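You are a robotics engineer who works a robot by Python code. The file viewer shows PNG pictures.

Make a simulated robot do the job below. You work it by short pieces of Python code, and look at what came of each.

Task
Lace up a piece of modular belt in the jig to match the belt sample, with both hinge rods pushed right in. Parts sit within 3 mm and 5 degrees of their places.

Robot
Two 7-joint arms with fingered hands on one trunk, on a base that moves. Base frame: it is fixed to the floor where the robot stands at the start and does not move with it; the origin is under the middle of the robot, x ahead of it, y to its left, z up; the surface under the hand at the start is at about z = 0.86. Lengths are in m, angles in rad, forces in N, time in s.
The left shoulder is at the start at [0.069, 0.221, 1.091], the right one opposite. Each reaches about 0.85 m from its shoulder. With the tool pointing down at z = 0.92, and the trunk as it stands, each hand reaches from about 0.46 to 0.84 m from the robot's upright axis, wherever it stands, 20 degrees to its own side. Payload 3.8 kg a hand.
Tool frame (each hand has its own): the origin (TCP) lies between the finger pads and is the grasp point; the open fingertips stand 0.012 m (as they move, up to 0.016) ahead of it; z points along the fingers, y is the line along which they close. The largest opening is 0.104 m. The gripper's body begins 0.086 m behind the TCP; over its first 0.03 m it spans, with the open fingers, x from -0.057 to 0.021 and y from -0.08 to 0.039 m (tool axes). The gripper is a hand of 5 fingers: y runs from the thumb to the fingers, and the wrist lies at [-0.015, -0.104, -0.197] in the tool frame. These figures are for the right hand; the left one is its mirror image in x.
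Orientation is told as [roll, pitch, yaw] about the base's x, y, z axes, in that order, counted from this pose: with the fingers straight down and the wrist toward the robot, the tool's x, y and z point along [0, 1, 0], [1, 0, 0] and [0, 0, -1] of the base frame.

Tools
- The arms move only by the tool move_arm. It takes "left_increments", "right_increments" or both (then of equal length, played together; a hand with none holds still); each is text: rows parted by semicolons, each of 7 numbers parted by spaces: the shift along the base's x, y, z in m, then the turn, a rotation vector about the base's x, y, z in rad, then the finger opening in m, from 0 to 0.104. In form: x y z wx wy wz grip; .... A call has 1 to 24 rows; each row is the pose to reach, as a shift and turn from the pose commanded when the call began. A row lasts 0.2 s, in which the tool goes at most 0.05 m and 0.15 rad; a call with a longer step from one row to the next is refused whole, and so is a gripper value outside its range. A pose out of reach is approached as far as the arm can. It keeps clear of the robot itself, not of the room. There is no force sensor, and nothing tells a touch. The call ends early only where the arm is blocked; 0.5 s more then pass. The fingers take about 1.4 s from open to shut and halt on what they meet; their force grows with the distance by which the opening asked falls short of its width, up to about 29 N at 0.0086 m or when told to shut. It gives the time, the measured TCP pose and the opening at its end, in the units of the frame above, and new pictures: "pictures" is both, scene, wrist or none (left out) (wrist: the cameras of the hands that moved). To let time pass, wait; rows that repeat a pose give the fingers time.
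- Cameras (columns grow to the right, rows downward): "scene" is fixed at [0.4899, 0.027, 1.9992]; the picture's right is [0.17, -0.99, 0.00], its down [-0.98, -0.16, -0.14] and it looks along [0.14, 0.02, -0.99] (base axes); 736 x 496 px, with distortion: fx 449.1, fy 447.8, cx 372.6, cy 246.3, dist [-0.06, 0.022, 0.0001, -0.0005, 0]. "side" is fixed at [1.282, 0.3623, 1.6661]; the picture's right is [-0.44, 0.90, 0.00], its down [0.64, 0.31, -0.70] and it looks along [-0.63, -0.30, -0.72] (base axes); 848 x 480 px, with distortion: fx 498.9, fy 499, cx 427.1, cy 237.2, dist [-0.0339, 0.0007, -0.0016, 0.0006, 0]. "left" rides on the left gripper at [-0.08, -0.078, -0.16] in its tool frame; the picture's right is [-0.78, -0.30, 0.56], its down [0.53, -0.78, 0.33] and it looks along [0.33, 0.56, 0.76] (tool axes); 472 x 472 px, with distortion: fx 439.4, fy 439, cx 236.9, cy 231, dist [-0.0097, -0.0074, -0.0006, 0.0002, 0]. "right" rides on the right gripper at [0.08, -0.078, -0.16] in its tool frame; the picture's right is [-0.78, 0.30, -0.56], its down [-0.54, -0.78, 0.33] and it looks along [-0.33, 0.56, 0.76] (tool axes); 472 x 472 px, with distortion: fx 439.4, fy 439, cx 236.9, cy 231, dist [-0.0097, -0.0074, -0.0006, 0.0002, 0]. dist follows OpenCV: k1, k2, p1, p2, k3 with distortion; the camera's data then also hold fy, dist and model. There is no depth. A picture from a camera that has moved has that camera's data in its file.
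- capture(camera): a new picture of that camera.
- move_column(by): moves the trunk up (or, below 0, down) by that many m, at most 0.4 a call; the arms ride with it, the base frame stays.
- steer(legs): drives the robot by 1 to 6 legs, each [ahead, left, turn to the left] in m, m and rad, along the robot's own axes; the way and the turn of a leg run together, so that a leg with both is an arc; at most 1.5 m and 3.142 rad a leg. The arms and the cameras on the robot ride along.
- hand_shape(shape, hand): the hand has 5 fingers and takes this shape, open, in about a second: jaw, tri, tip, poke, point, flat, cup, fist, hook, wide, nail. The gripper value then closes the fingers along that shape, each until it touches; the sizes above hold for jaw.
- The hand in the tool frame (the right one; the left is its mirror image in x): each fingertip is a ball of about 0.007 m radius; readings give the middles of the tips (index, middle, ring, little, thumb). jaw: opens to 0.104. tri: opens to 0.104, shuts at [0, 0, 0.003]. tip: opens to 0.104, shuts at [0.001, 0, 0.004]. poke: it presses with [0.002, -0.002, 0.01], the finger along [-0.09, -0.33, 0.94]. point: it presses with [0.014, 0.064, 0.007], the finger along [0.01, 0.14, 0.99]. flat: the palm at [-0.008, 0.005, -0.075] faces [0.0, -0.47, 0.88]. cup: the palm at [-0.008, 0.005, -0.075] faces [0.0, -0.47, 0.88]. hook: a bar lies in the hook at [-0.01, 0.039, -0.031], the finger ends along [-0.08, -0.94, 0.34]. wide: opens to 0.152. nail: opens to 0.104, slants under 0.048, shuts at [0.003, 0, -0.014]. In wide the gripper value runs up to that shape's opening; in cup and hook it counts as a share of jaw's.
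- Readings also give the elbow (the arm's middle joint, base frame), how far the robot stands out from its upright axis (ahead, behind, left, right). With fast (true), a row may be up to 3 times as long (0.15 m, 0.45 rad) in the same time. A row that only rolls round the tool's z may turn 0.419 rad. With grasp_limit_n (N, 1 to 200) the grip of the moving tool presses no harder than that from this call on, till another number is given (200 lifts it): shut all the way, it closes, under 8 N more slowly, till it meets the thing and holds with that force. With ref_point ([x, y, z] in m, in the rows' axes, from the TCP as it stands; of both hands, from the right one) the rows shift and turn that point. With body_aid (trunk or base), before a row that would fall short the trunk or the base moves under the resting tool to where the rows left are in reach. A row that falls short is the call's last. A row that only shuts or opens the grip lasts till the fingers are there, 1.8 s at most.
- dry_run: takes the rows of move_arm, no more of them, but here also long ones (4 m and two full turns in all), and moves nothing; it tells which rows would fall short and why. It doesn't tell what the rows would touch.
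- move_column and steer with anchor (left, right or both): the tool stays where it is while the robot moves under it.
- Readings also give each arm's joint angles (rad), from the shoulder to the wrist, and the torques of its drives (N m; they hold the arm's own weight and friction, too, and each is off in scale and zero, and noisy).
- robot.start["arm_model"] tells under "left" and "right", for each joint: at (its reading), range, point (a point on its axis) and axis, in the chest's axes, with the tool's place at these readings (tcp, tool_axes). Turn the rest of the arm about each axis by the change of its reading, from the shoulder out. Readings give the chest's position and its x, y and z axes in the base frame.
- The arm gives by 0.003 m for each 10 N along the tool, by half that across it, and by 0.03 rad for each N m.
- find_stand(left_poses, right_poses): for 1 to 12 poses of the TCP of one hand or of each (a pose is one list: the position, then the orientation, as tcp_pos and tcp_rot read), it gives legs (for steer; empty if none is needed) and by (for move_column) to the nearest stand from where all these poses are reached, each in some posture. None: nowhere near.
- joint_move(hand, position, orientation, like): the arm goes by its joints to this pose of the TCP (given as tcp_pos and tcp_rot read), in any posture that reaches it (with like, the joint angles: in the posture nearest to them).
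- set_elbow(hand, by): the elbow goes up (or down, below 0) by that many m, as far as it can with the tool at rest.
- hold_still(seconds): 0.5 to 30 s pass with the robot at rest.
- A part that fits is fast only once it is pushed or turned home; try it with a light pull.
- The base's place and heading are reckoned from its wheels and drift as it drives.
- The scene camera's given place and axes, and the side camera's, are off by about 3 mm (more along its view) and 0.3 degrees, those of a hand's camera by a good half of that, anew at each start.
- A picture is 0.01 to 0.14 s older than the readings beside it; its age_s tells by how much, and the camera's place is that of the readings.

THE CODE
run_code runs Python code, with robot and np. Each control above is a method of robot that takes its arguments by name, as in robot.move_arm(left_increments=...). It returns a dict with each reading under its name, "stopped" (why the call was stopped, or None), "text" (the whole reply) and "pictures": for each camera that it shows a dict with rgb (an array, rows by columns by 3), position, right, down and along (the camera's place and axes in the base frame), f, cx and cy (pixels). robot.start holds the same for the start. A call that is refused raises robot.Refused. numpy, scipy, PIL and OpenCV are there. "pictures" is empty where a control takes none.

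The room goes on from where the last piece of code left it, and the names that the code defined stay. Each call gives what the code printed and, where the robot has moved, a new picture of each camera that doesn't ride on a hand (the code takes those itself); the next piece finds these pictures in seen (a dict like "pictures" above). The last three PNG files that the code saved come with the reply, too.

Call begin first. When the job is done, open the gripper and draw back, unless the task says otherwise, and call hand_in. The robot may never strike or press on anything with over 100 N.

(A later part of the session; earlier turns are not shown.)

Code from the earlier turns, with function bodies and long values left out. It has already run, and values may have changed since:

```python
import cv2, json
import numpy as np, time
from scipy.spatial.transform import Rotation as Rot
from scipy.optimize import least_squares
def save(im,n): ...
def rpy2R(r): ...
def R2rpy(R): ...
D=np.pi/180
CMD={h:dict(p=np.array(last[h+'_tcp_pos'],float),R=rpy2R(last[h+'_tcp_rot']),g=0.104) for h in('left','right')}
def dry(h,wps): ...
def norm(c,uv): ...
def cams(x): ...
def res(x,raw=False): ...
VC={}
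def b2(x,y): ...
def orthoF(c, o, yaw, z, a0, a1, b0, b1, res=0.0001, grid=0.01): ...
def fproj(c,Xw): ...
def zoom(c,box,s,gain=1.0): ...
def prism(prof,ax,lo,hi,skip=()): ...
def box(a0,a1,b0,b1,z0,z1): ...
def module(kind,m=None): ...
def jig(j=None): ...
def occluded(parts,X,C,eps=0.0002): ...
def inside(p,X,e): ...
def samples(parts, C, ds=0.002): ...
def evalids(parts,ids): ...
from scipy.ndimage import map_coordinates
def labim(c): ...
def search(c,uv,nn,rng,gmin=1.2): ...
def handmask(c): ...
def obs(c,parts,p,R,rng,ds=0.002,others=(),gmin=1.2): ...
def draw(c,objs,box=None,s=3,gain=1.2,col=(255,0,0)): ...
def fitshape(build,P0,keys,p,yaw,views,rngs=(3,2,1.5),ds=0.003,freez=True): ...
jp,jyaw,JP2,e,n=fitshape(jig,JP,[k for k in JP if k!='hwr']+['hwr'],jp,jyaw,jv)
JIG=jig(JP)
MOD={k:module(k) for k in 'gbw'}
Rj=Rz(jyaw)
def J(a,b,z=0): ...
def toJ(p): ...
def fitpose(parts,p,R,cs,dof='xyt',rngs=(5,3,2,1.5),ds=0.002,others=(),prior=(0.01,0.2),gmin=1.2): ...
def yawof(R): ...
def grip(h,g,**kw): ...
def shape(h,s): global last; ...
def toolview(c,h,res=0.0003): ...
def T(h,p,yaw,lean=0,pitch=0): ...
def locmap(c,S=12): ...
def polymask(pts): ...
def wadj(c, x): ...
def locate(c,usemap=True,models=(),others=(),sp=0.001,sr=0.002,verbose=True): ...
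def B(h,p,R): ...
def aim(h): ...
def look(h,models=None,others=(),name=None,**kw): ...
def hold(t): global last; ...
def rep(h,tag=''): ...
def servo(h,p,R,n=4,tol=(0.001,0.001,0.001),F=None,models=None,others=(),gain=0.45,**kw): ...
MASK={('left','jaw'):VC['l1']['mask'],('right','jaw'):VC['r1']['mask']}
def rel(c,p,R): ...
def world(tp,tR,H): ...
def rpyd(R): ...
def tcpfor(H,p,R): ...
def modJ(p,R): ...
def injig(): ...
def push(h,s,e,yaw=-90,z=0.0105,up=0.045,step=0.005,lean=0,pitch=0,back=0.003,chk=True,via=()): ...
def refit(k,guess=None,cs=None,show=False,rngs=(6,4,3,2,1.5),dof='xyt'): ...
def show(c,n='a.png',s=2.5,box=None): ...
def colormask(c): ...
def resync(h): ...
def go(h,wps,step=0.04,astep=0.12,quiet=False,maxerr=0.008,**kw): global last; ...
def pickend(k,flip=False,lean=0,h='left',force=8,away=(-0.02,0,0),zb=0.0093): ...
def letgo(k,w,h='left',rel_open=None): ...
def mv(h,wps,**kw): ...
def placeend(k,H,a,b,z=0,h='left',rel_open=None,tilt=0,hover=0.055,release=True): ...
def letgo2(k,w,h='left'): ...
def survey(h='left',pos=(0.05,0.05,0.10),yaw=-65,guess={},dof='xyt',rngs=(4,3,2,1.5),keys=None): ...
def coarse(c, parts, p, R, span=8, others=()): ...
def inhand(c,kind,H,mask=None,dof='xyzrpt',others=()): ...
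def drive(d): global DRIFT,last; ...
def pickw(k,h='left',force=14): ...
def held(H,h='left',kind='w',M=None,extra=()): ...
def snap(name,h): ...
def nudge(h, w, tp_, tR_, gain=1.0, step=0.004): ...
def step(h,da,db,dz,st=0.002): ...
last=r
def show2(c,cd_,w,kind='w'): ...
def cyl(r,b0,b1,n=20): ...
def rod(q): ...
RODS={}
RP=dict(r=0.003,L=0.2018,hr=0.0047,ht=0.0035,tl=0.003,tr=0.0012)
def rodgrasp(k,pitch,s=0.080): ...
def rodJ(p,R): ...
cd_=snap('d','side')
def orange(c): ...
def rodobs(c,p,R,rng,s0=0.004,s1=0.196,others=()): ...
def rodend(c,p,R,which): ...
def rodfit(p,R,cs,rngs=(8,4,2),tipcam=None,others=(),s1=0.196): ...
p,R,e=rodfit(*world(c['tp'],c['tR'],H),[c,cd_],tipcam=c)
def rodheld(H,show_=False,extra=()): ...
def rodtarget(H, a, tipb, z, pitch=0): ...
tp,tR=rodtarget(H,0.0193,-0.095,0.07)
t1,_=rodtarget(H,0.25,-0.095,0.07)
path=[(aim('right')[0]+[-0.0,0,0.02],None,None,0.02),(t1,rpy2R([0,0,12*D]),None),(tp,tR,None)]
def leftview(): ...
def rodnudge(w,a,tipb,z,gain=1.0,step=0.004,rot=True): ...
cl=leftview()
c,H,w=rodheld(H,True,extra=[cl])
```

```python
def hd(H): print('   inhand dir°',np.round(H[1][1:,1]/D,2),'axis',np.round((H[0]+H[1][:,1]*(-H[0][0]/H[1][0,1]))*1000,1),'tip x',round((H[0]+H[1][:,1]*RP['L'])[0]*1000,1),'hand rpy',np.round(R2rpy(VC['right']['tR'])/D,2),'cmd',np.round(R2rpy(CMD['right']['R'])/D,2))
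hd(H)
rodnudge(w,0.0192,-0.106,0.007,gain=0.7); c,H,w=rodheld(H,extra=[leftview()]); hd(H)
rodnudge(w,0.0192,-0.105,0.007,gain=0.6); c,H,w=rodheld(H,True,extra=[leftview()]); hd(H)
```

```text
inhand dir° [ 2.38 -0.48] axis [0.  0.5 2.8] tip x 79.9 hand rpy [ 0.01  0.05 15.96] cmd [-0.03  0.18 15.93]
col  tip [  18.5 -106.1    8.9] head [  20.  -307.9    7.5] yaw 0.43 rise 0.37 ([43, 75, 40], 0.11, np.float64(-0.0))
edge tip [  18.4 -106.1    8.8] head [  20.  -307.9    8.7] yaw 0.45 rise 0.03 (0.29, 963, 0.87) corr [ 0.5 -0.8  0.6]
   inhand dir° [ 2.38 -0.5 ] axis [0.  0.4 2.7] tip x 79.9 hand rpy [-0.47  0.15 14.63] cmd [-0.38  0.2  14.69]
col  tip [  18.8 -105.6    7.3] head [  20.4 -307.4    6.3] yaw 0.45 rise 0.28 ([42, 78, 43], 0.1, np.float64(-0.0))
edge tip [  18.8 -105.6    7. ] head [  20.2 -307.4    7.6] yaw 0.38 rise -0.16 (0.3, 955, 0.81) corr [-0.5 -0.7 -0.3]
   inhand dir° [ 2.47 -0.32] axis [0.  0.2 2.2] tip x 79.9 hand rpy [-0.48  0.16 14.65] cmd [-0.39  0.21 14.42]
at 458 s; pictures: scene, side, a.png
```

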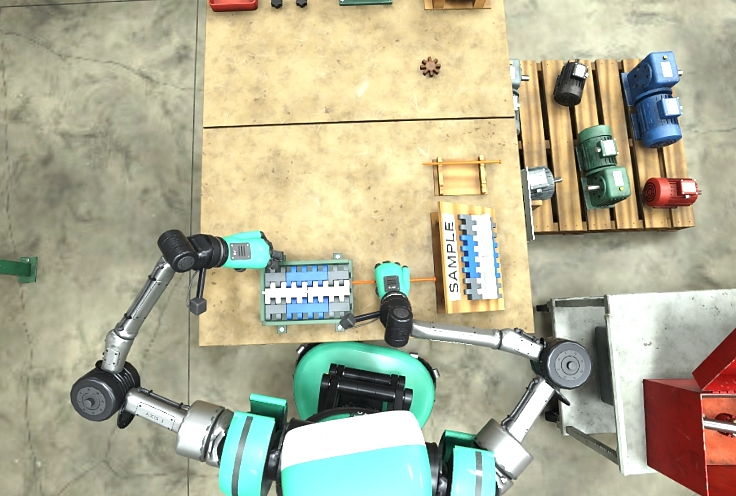

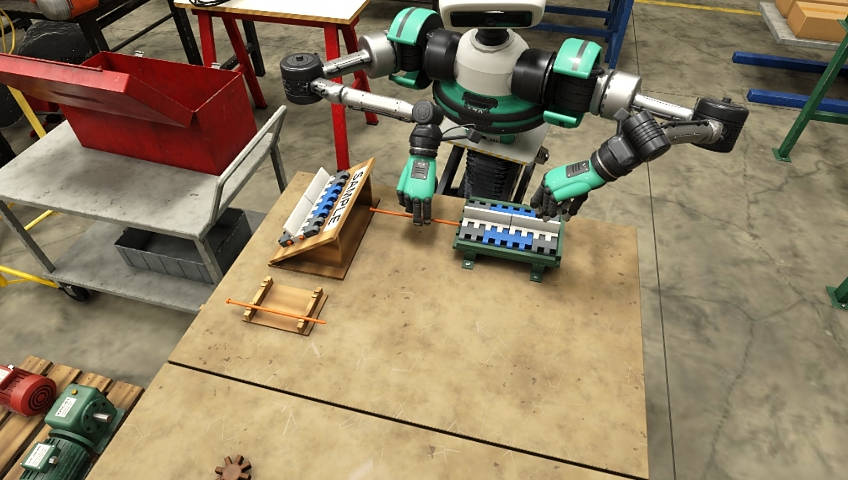

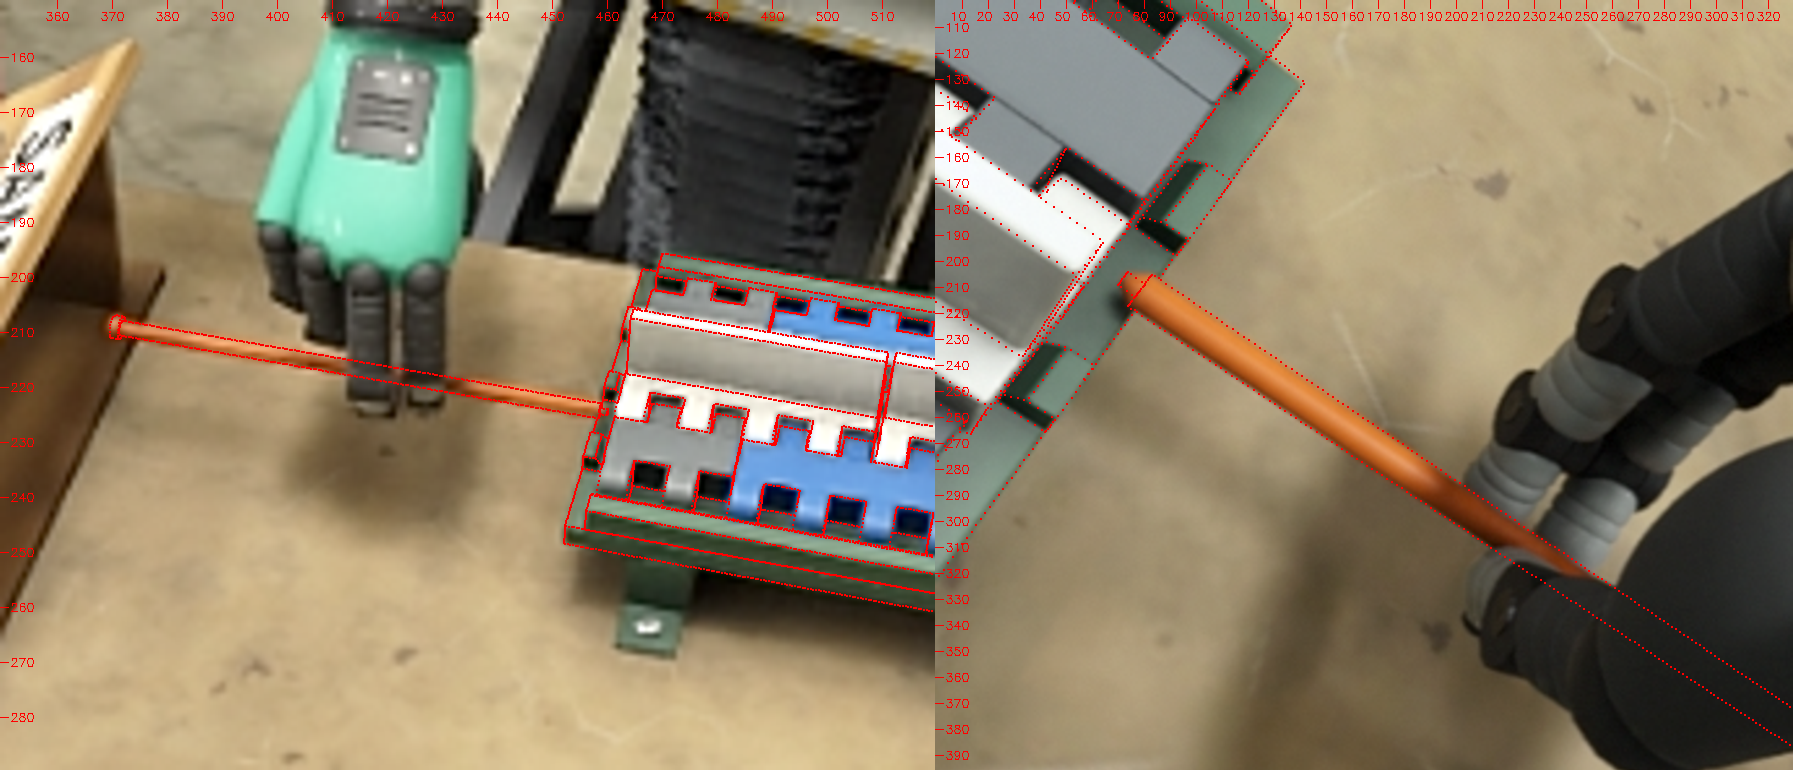

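```python
cd_=snap('d','side'); HEADOFF=rodend(cd_,*w,'head'); print(HEADOFF)
def rodin(H,show_=False,useleft=True):
    oth=[(JIG,jp,Rj)]+injig(); extra=[leftview()] if useleft else []
    c=look('right',models=[(JIG,jp,Rj)],others=injig()+[(MOD['r'],)+world(*aim('right'),H)]); c['mask']=MASK['right','tri']; cd_=snap('d','side'); cs_=snap('s','scene')
    p,R=world(c['tp'],c['tR'],H); s1=min(0.196,-0.104-toJ(p)[1])
    p,R,e=rodfit(p,R,[c,cd_]+extra,others=oth,rngs=(4,2),s1=s1)
    p2,R2,e2=fitpose([cyl(0.003,0.001,s1)],p,R,[c,cd_,cs_]+extra,dof='xyzrt',rngs=(1.5,1.5,1.2),ds=0.0015,prior=(0.002,0.02),others=oth)
    p2=p2+R2[:,1]*((p-p2)@R2[:,1]); d=rodend(cd_,p2,R2,'head')
    if d is not None: d-=HEADOFF; p2=p2+R2[:,1]*d
    ent=toJ(p2+R2[:,1]*(-0.1016-toJ(p2)[1]))*1000
    print(rodJ(p2,R2),'entry',np.round(ent[[0,2]],1),'slip',None if d is None else round(d*1000,1),'tcp',np.round(toJ(c['tp'])*1000,1))
    if show_:
        o=oth+[(MOD['r'],p2,R2)]
        save(np.hstack([draw(cd_,o,(350,150,520,290),5.5)[:770],zoom(c,(0,100,330,400),2.6)[:770]]),'a.png')
        if extra: save(draw(extra[0],oth,(230,20,472,380),s=3),'b.png')
    return c,rel(c,p2,R2),(p2,R2)
step('right',0.2,12,0,0.002); c,H,w=rodin(H)
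step('right',0,14,0,0.003); c,H,w=rodin(H,True)
```

```text
-0.006799999999999886
tip [ 19.  -91.9   7. ] head [  19.6 -293.7    6.8] yaw 0.18 rise 0.06 entry [19.  7.] slip 0.5 tcp [  18.9 -172.4    9.6]
tip [ 18.7 -74.9   7.9] head [  19.  -276.6    6.9] yaw 0.09 rise 0.29 entry [18.7  7.8] slip 3.2 tcp [  18.5 -158.5    9.9]
at 461 s; pictures: scene, side, a.png, b.png
```

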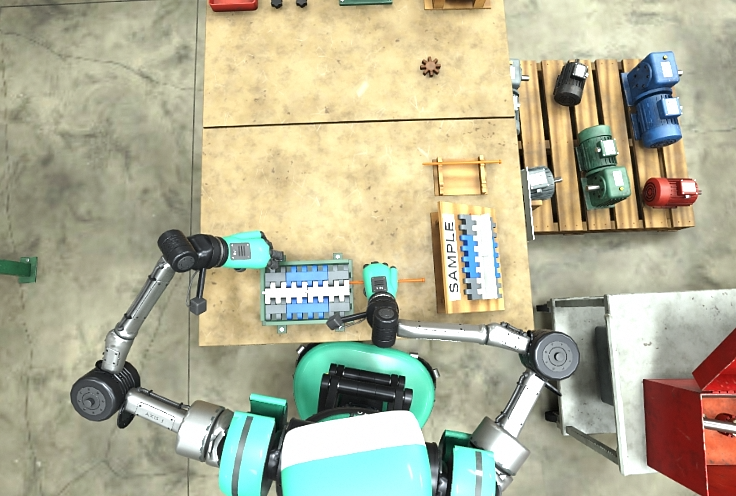

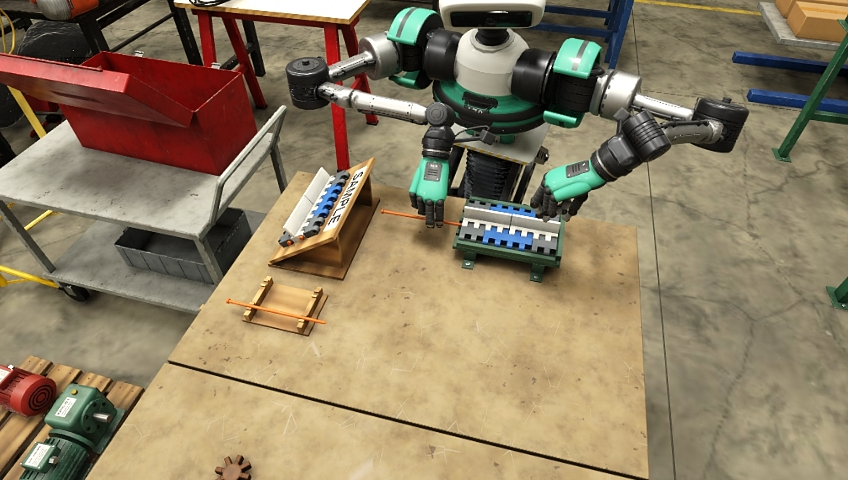

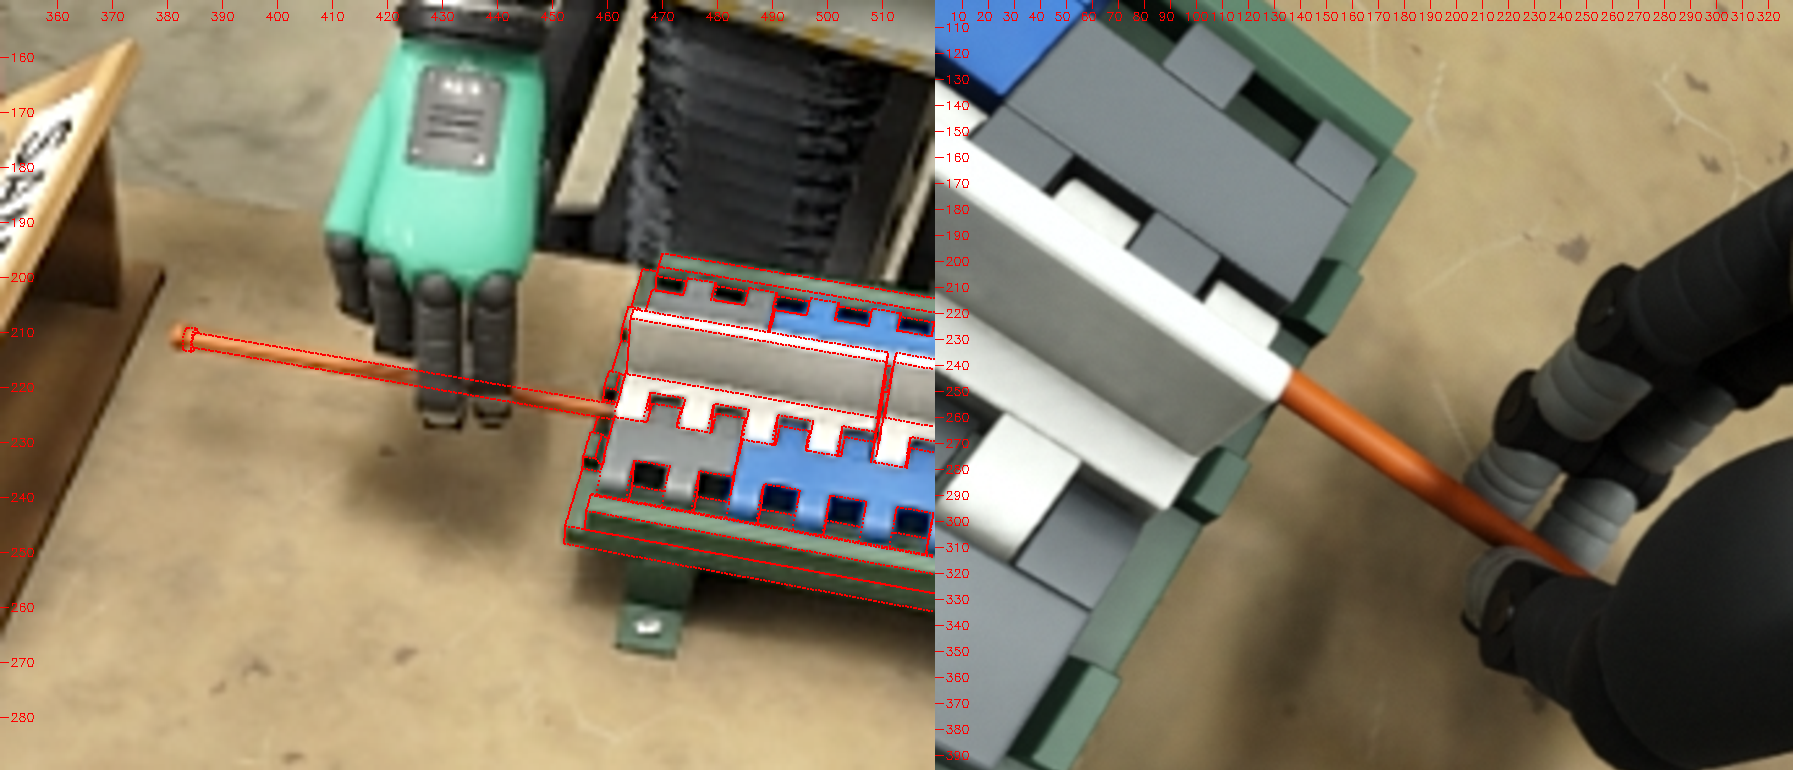

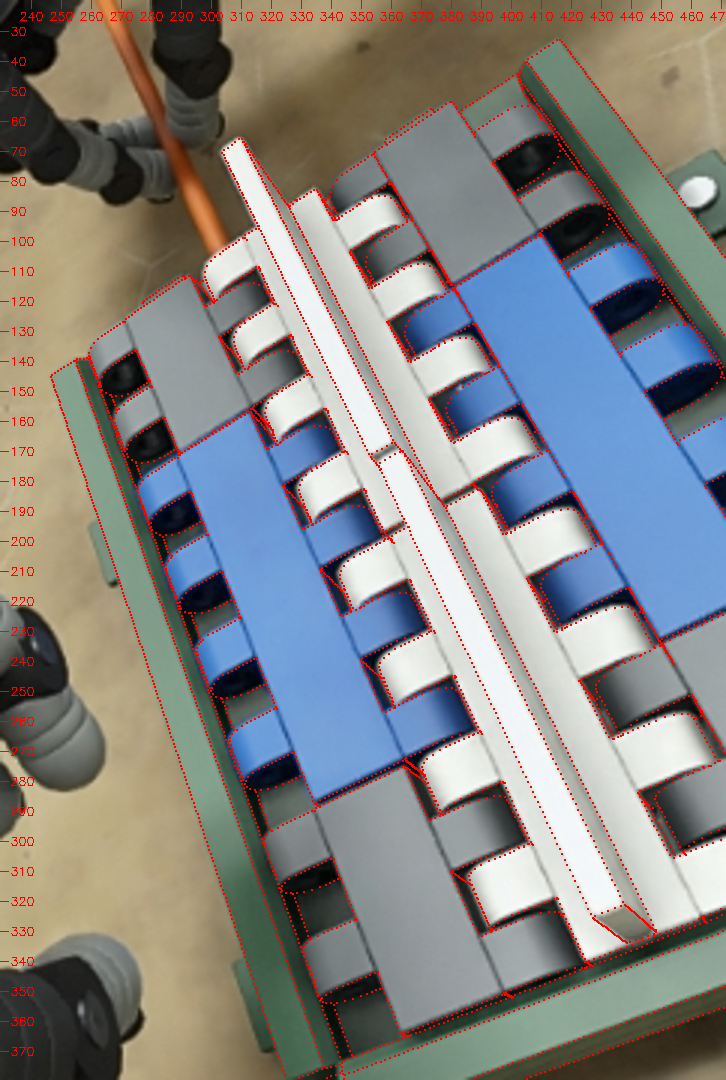

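```python
import inspect
cd_=snap('d','side'); cs_=snap('s','scene'); cl=leftview(); cr=look('right',others=injig())
print(np.round(toJ(cr['tp'])*1000,1), last['right_elbow'], last['left_elbow'])
save(zoom(cd_,(330,130,600,330),4.5),'a.png')
save(np.hstack([zoom(cl,(0,0,472,472),1.7),zoom(cr,(0,0,472,472),1.7)]),'b.png')
save(zoom(cs_,(200,130,520,330),4),'c.png')
```

```text
[  18.5 -158.6    9.9] [0.4634, -0.3358, 1.0999] [0.2501, 0.5116, 1.1116]
at 461 s; pictures: a.png, b.png, c.png
```

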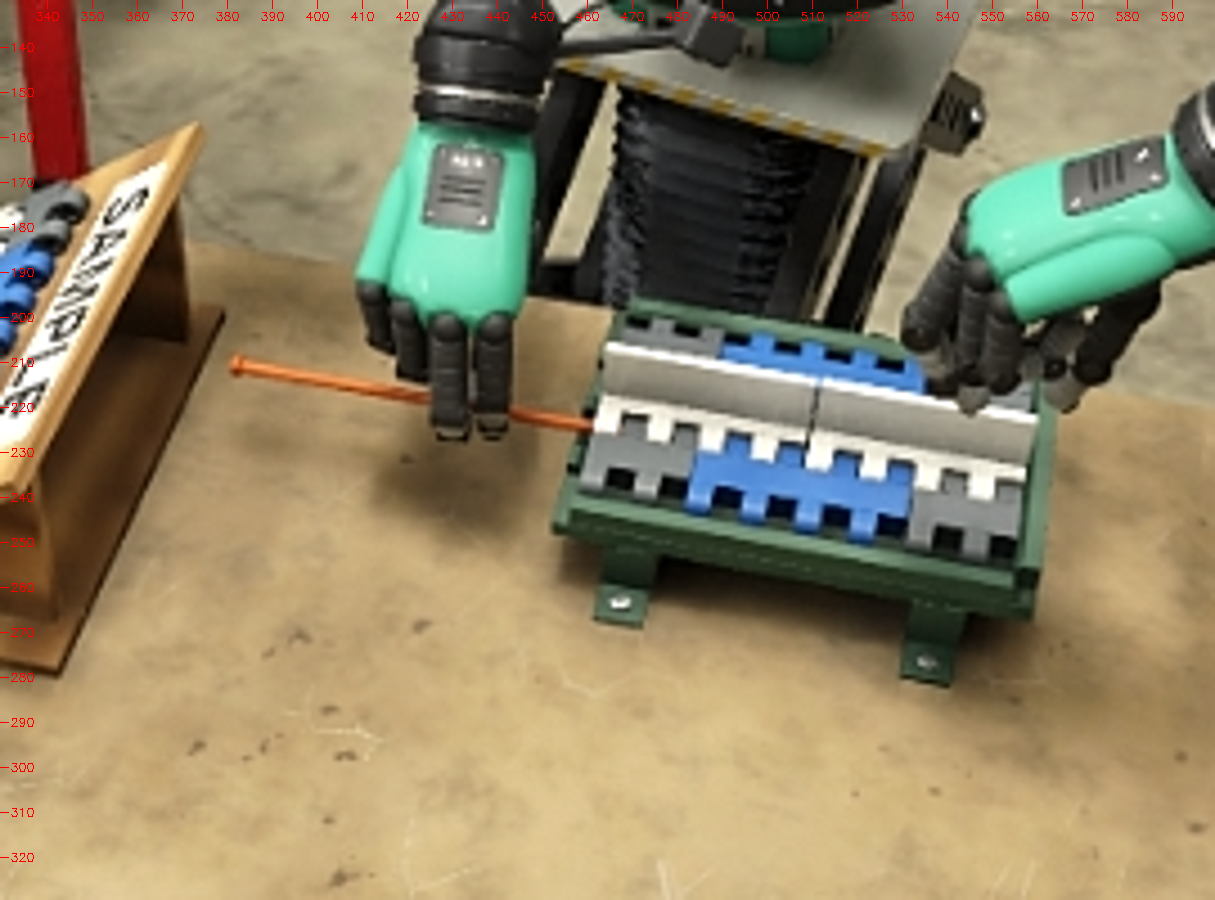

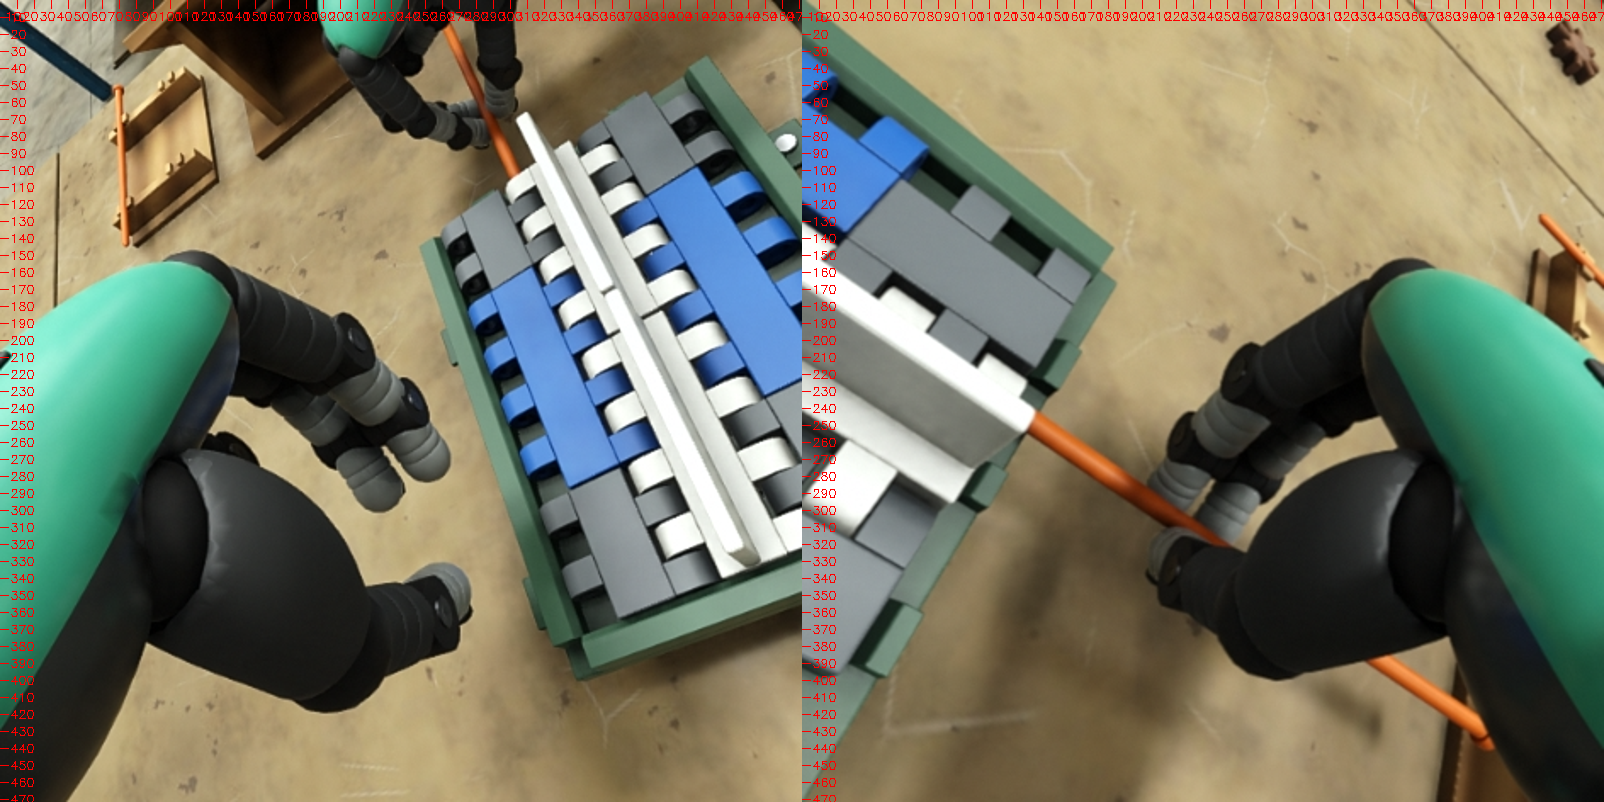

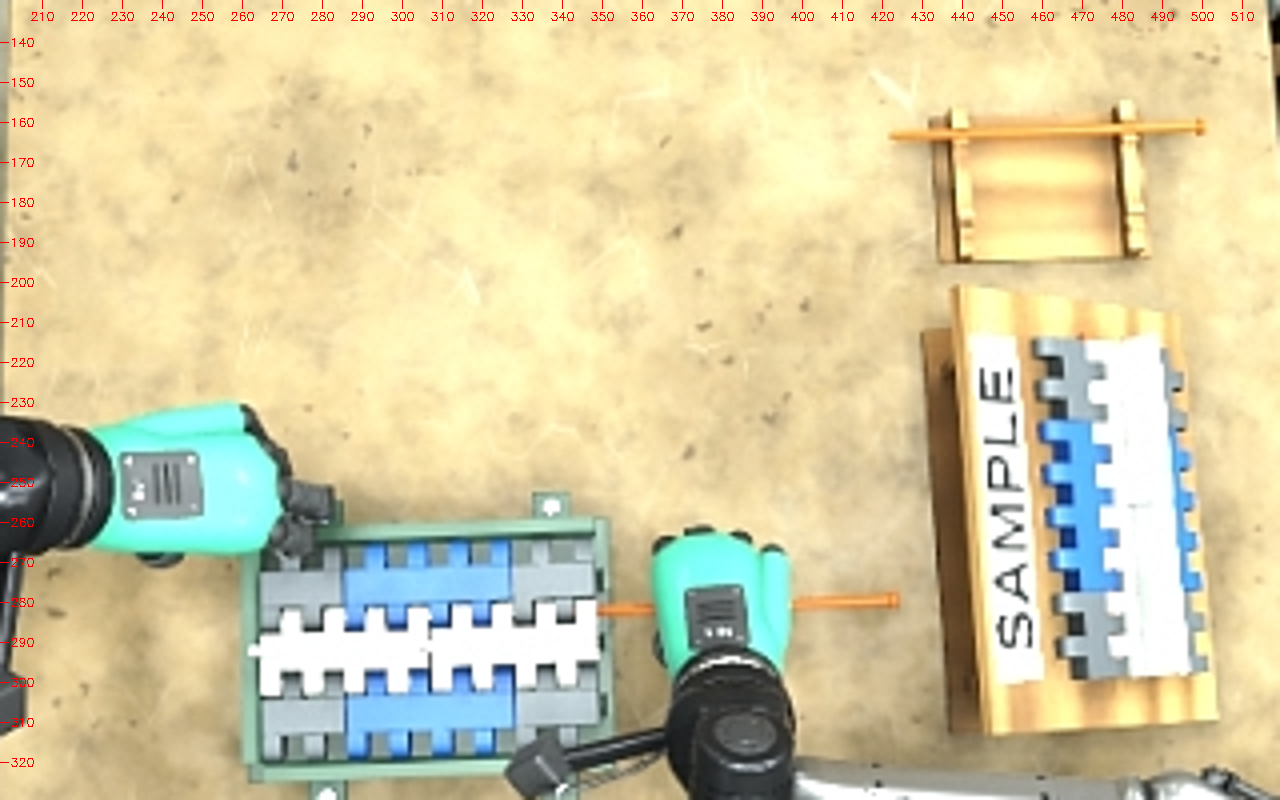

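```python
HEADOFF=-0.003
def headb(a,guess,show_=True,name='a.png'):
    c=snap('d','side'); p=J(a,guess,0.007); d=rodend(c,p,Rj,'head')
    return None if d is None else (guess+d-HEADOFF)*1000
print(headb(0.0192,-0.280))
step('right',0,15,0,0.003)
cr=look('right',others=injig()); print(np.round(toJ(cr['tp'])*1000,1), headb(0.0192,-0.265))
cl=leftview()
save(zoom(VC['d'],(370,160,580,290),5.5),'a.png')
save(np.hstack([zoom(cl,(200,0,472,400),2),zoom(cr,(0,72,400,472),2)]),'b.png')
```

```text
-280.3999999999999
[  19.4 -143.8    9.8] -264.7999999999999
at 462 s; pictures: scene, side, a.png, b.png
```

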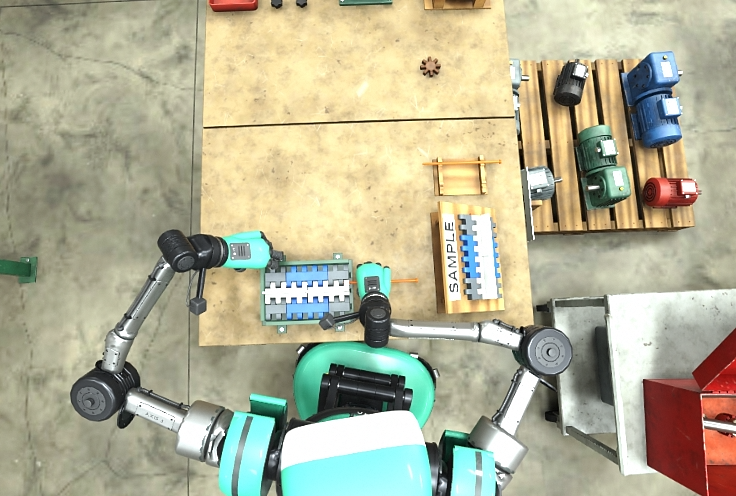

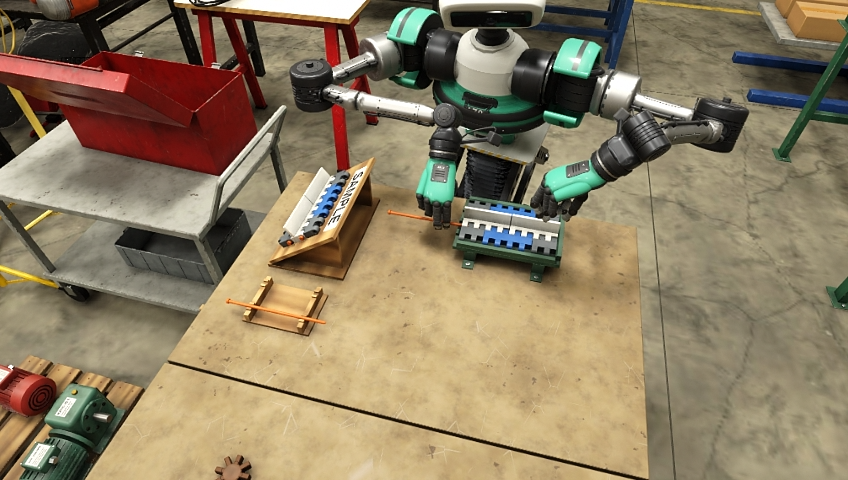

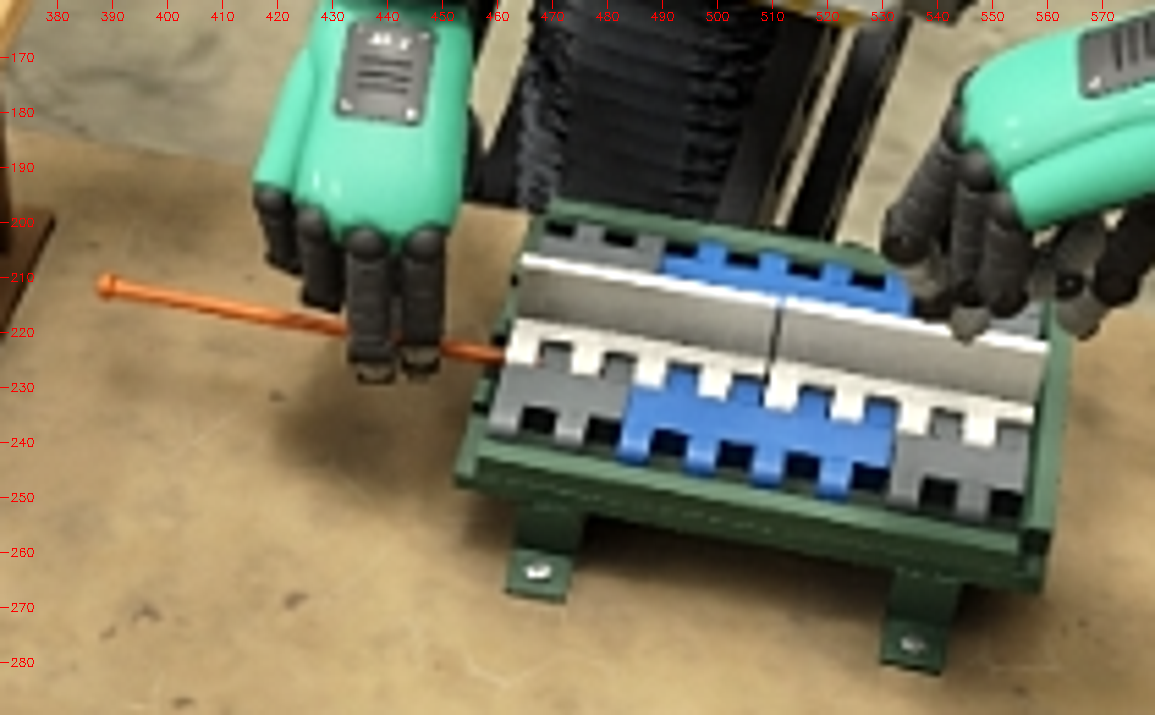

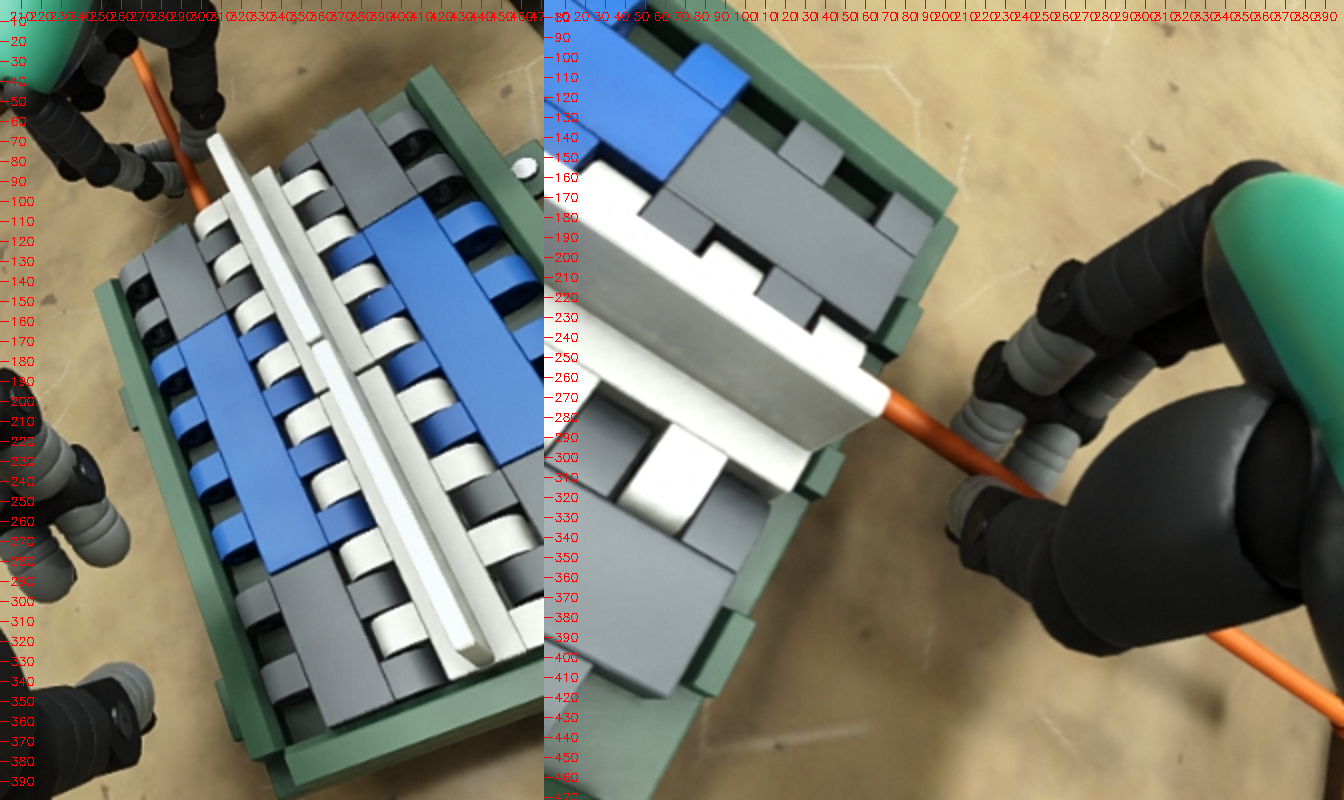

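```python
step('right',0,13,0,0.003)
cr=look('right',others=injig()); print(np.round(toJ(cr['tp'])*1000,1), headb(0.0192,-0.252))
cl=leftview()
save(zoom(VC['d'],(370,160,580,290),5.5),'a.png')
save(np.hstack([zoom(cl,(200,0,472,400),2),zoom(cr,(0,72,400,472),2)]),'b.png')
```

```text
[  18.  -131.4    9.4] -251.9999999999999
at 464 s; pictures: scene, side, a.png, b.png
```

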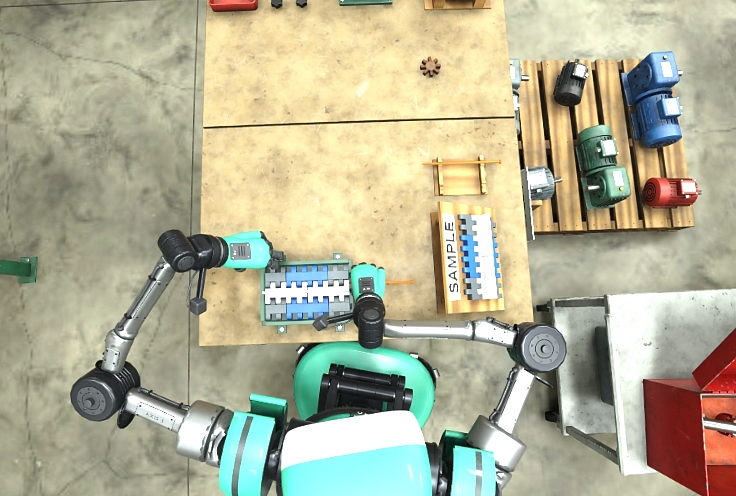

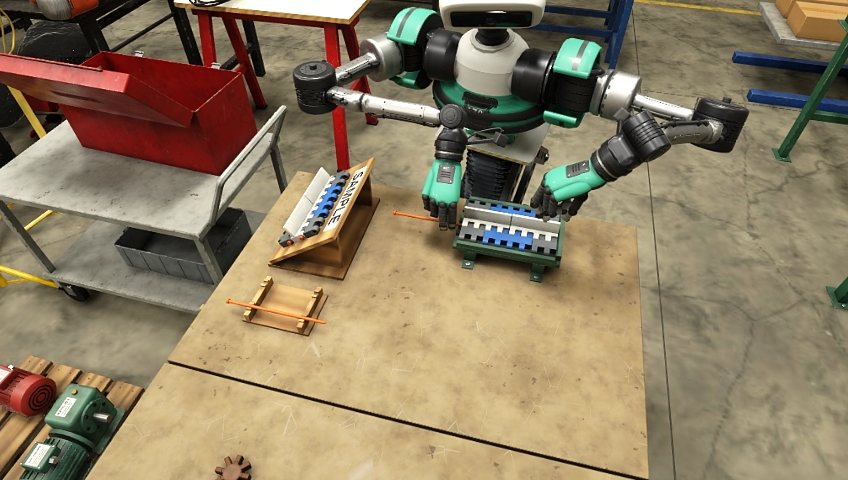

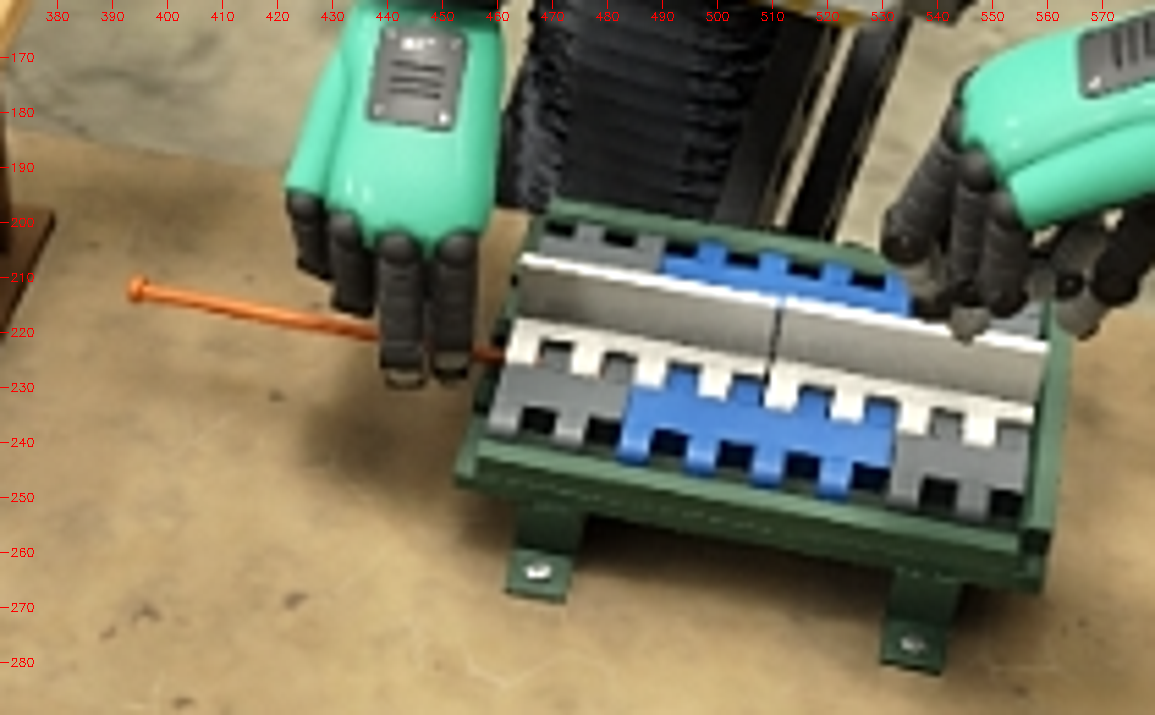

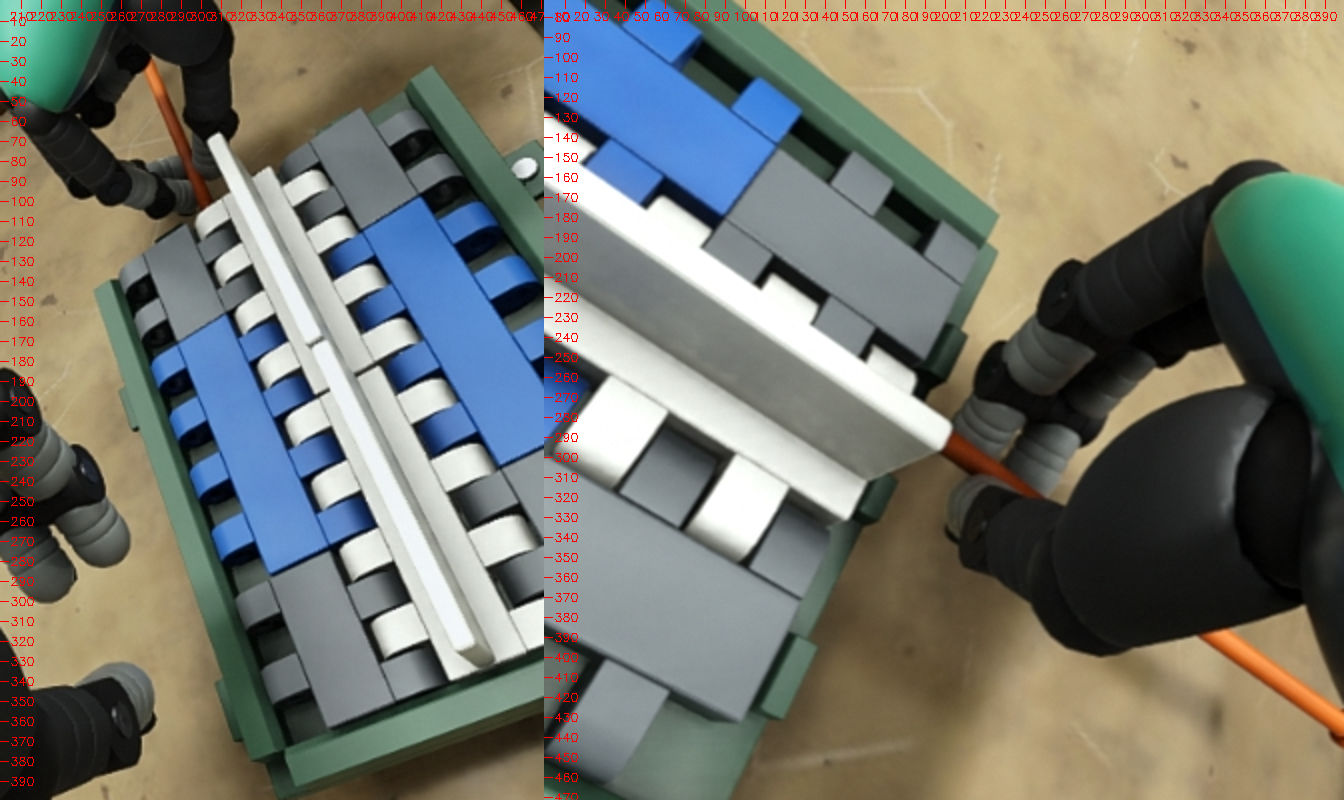

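```python
grip('right',0.022)
cr=look('right',others=injig()); print(np.round(toJ(cr['tp'])*1000,1), headb(0.0192,-0.252))
step('right',0,-60,0,0.012)
def rodfree(a,hb,show_=True,s1=None):
    oth=[(JIG,jp,Rj)]+injig(); cl=leftview()
    c=look('right',others=injig()); cd_=snap('d','side'); cs_=snap('s','scene')
    p,R=J(a,hb,0.007),Rj; s1=s1 or min(0.196,-0.104-hb)
    c['mask']=MASK['right','tri']
    p,R,e=rodfit(p,R,[c,cd_,cl],others=oth,rngs=(5,3),s1=s1)
    p2,R2,e2=fitpose([cyl(0.003,0.001,s1)],p,R,[c,cd_,cs_,cl],dof='xyzrt',rngs=(1.5,1.5,1.2),ds=0.0015,prior=(0.002,0.02),others=oth)
    p2=p2+R2[:,1]*((p-p2)@R2[:,1]); d=rodend(cd_,p2,R2,'head')
    if d is not None: p2=p2+R2[:,1]*(d-HEADOFF)
    at=lambda b: np.round(toJ(p2+R2[:,1]*(b-toJ(p2)[1]))*1000,1)
    t=toJ(c['tp']+c['tR']@[0,-0.001,0.0028])
    print('col',rodJ(p,R)); print('edge',rodJ(p2,R2),'entry',at(-0.1016),'rod at hand',at(t[1]),'pinch',np.round(t*1000,1))
    if show_:
        o=oth+[(MOD['r'],p2,R2)]
        save(np.hstack([draw(cd_,o,(370,150,540,290),5.5)[:770],draw(c,o,(0,100,400,400),s=2.6)[:770]]),'a.png')
        save(np.hstack([zoom(cl,(200,0,472,400),2),zoom(c,(0,72,472,472),2)]),'b.png')
    return c,(p2,R2)
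c,w=rodfree(0.0192,-0.252)
```

```text
[  18.3 -131.3    9.1] -251.3999999999999
col tip [ 19.9 -50.3   7.2] head [  17.5 -252.     3.3] yaw -0.70 rise 1.09
edge tip [ 19.8 -49.8   7.4] head [  17.5 -251.5    3.4] yaw -0.64 rise 1.13 entry [  19.2 -101.6    6.4] rod at hand [  18.2 -190.     4.6] pinch [  16.1 -190.     6.2]
at 467 s; pictures: scene, side, a.png, b.png
```

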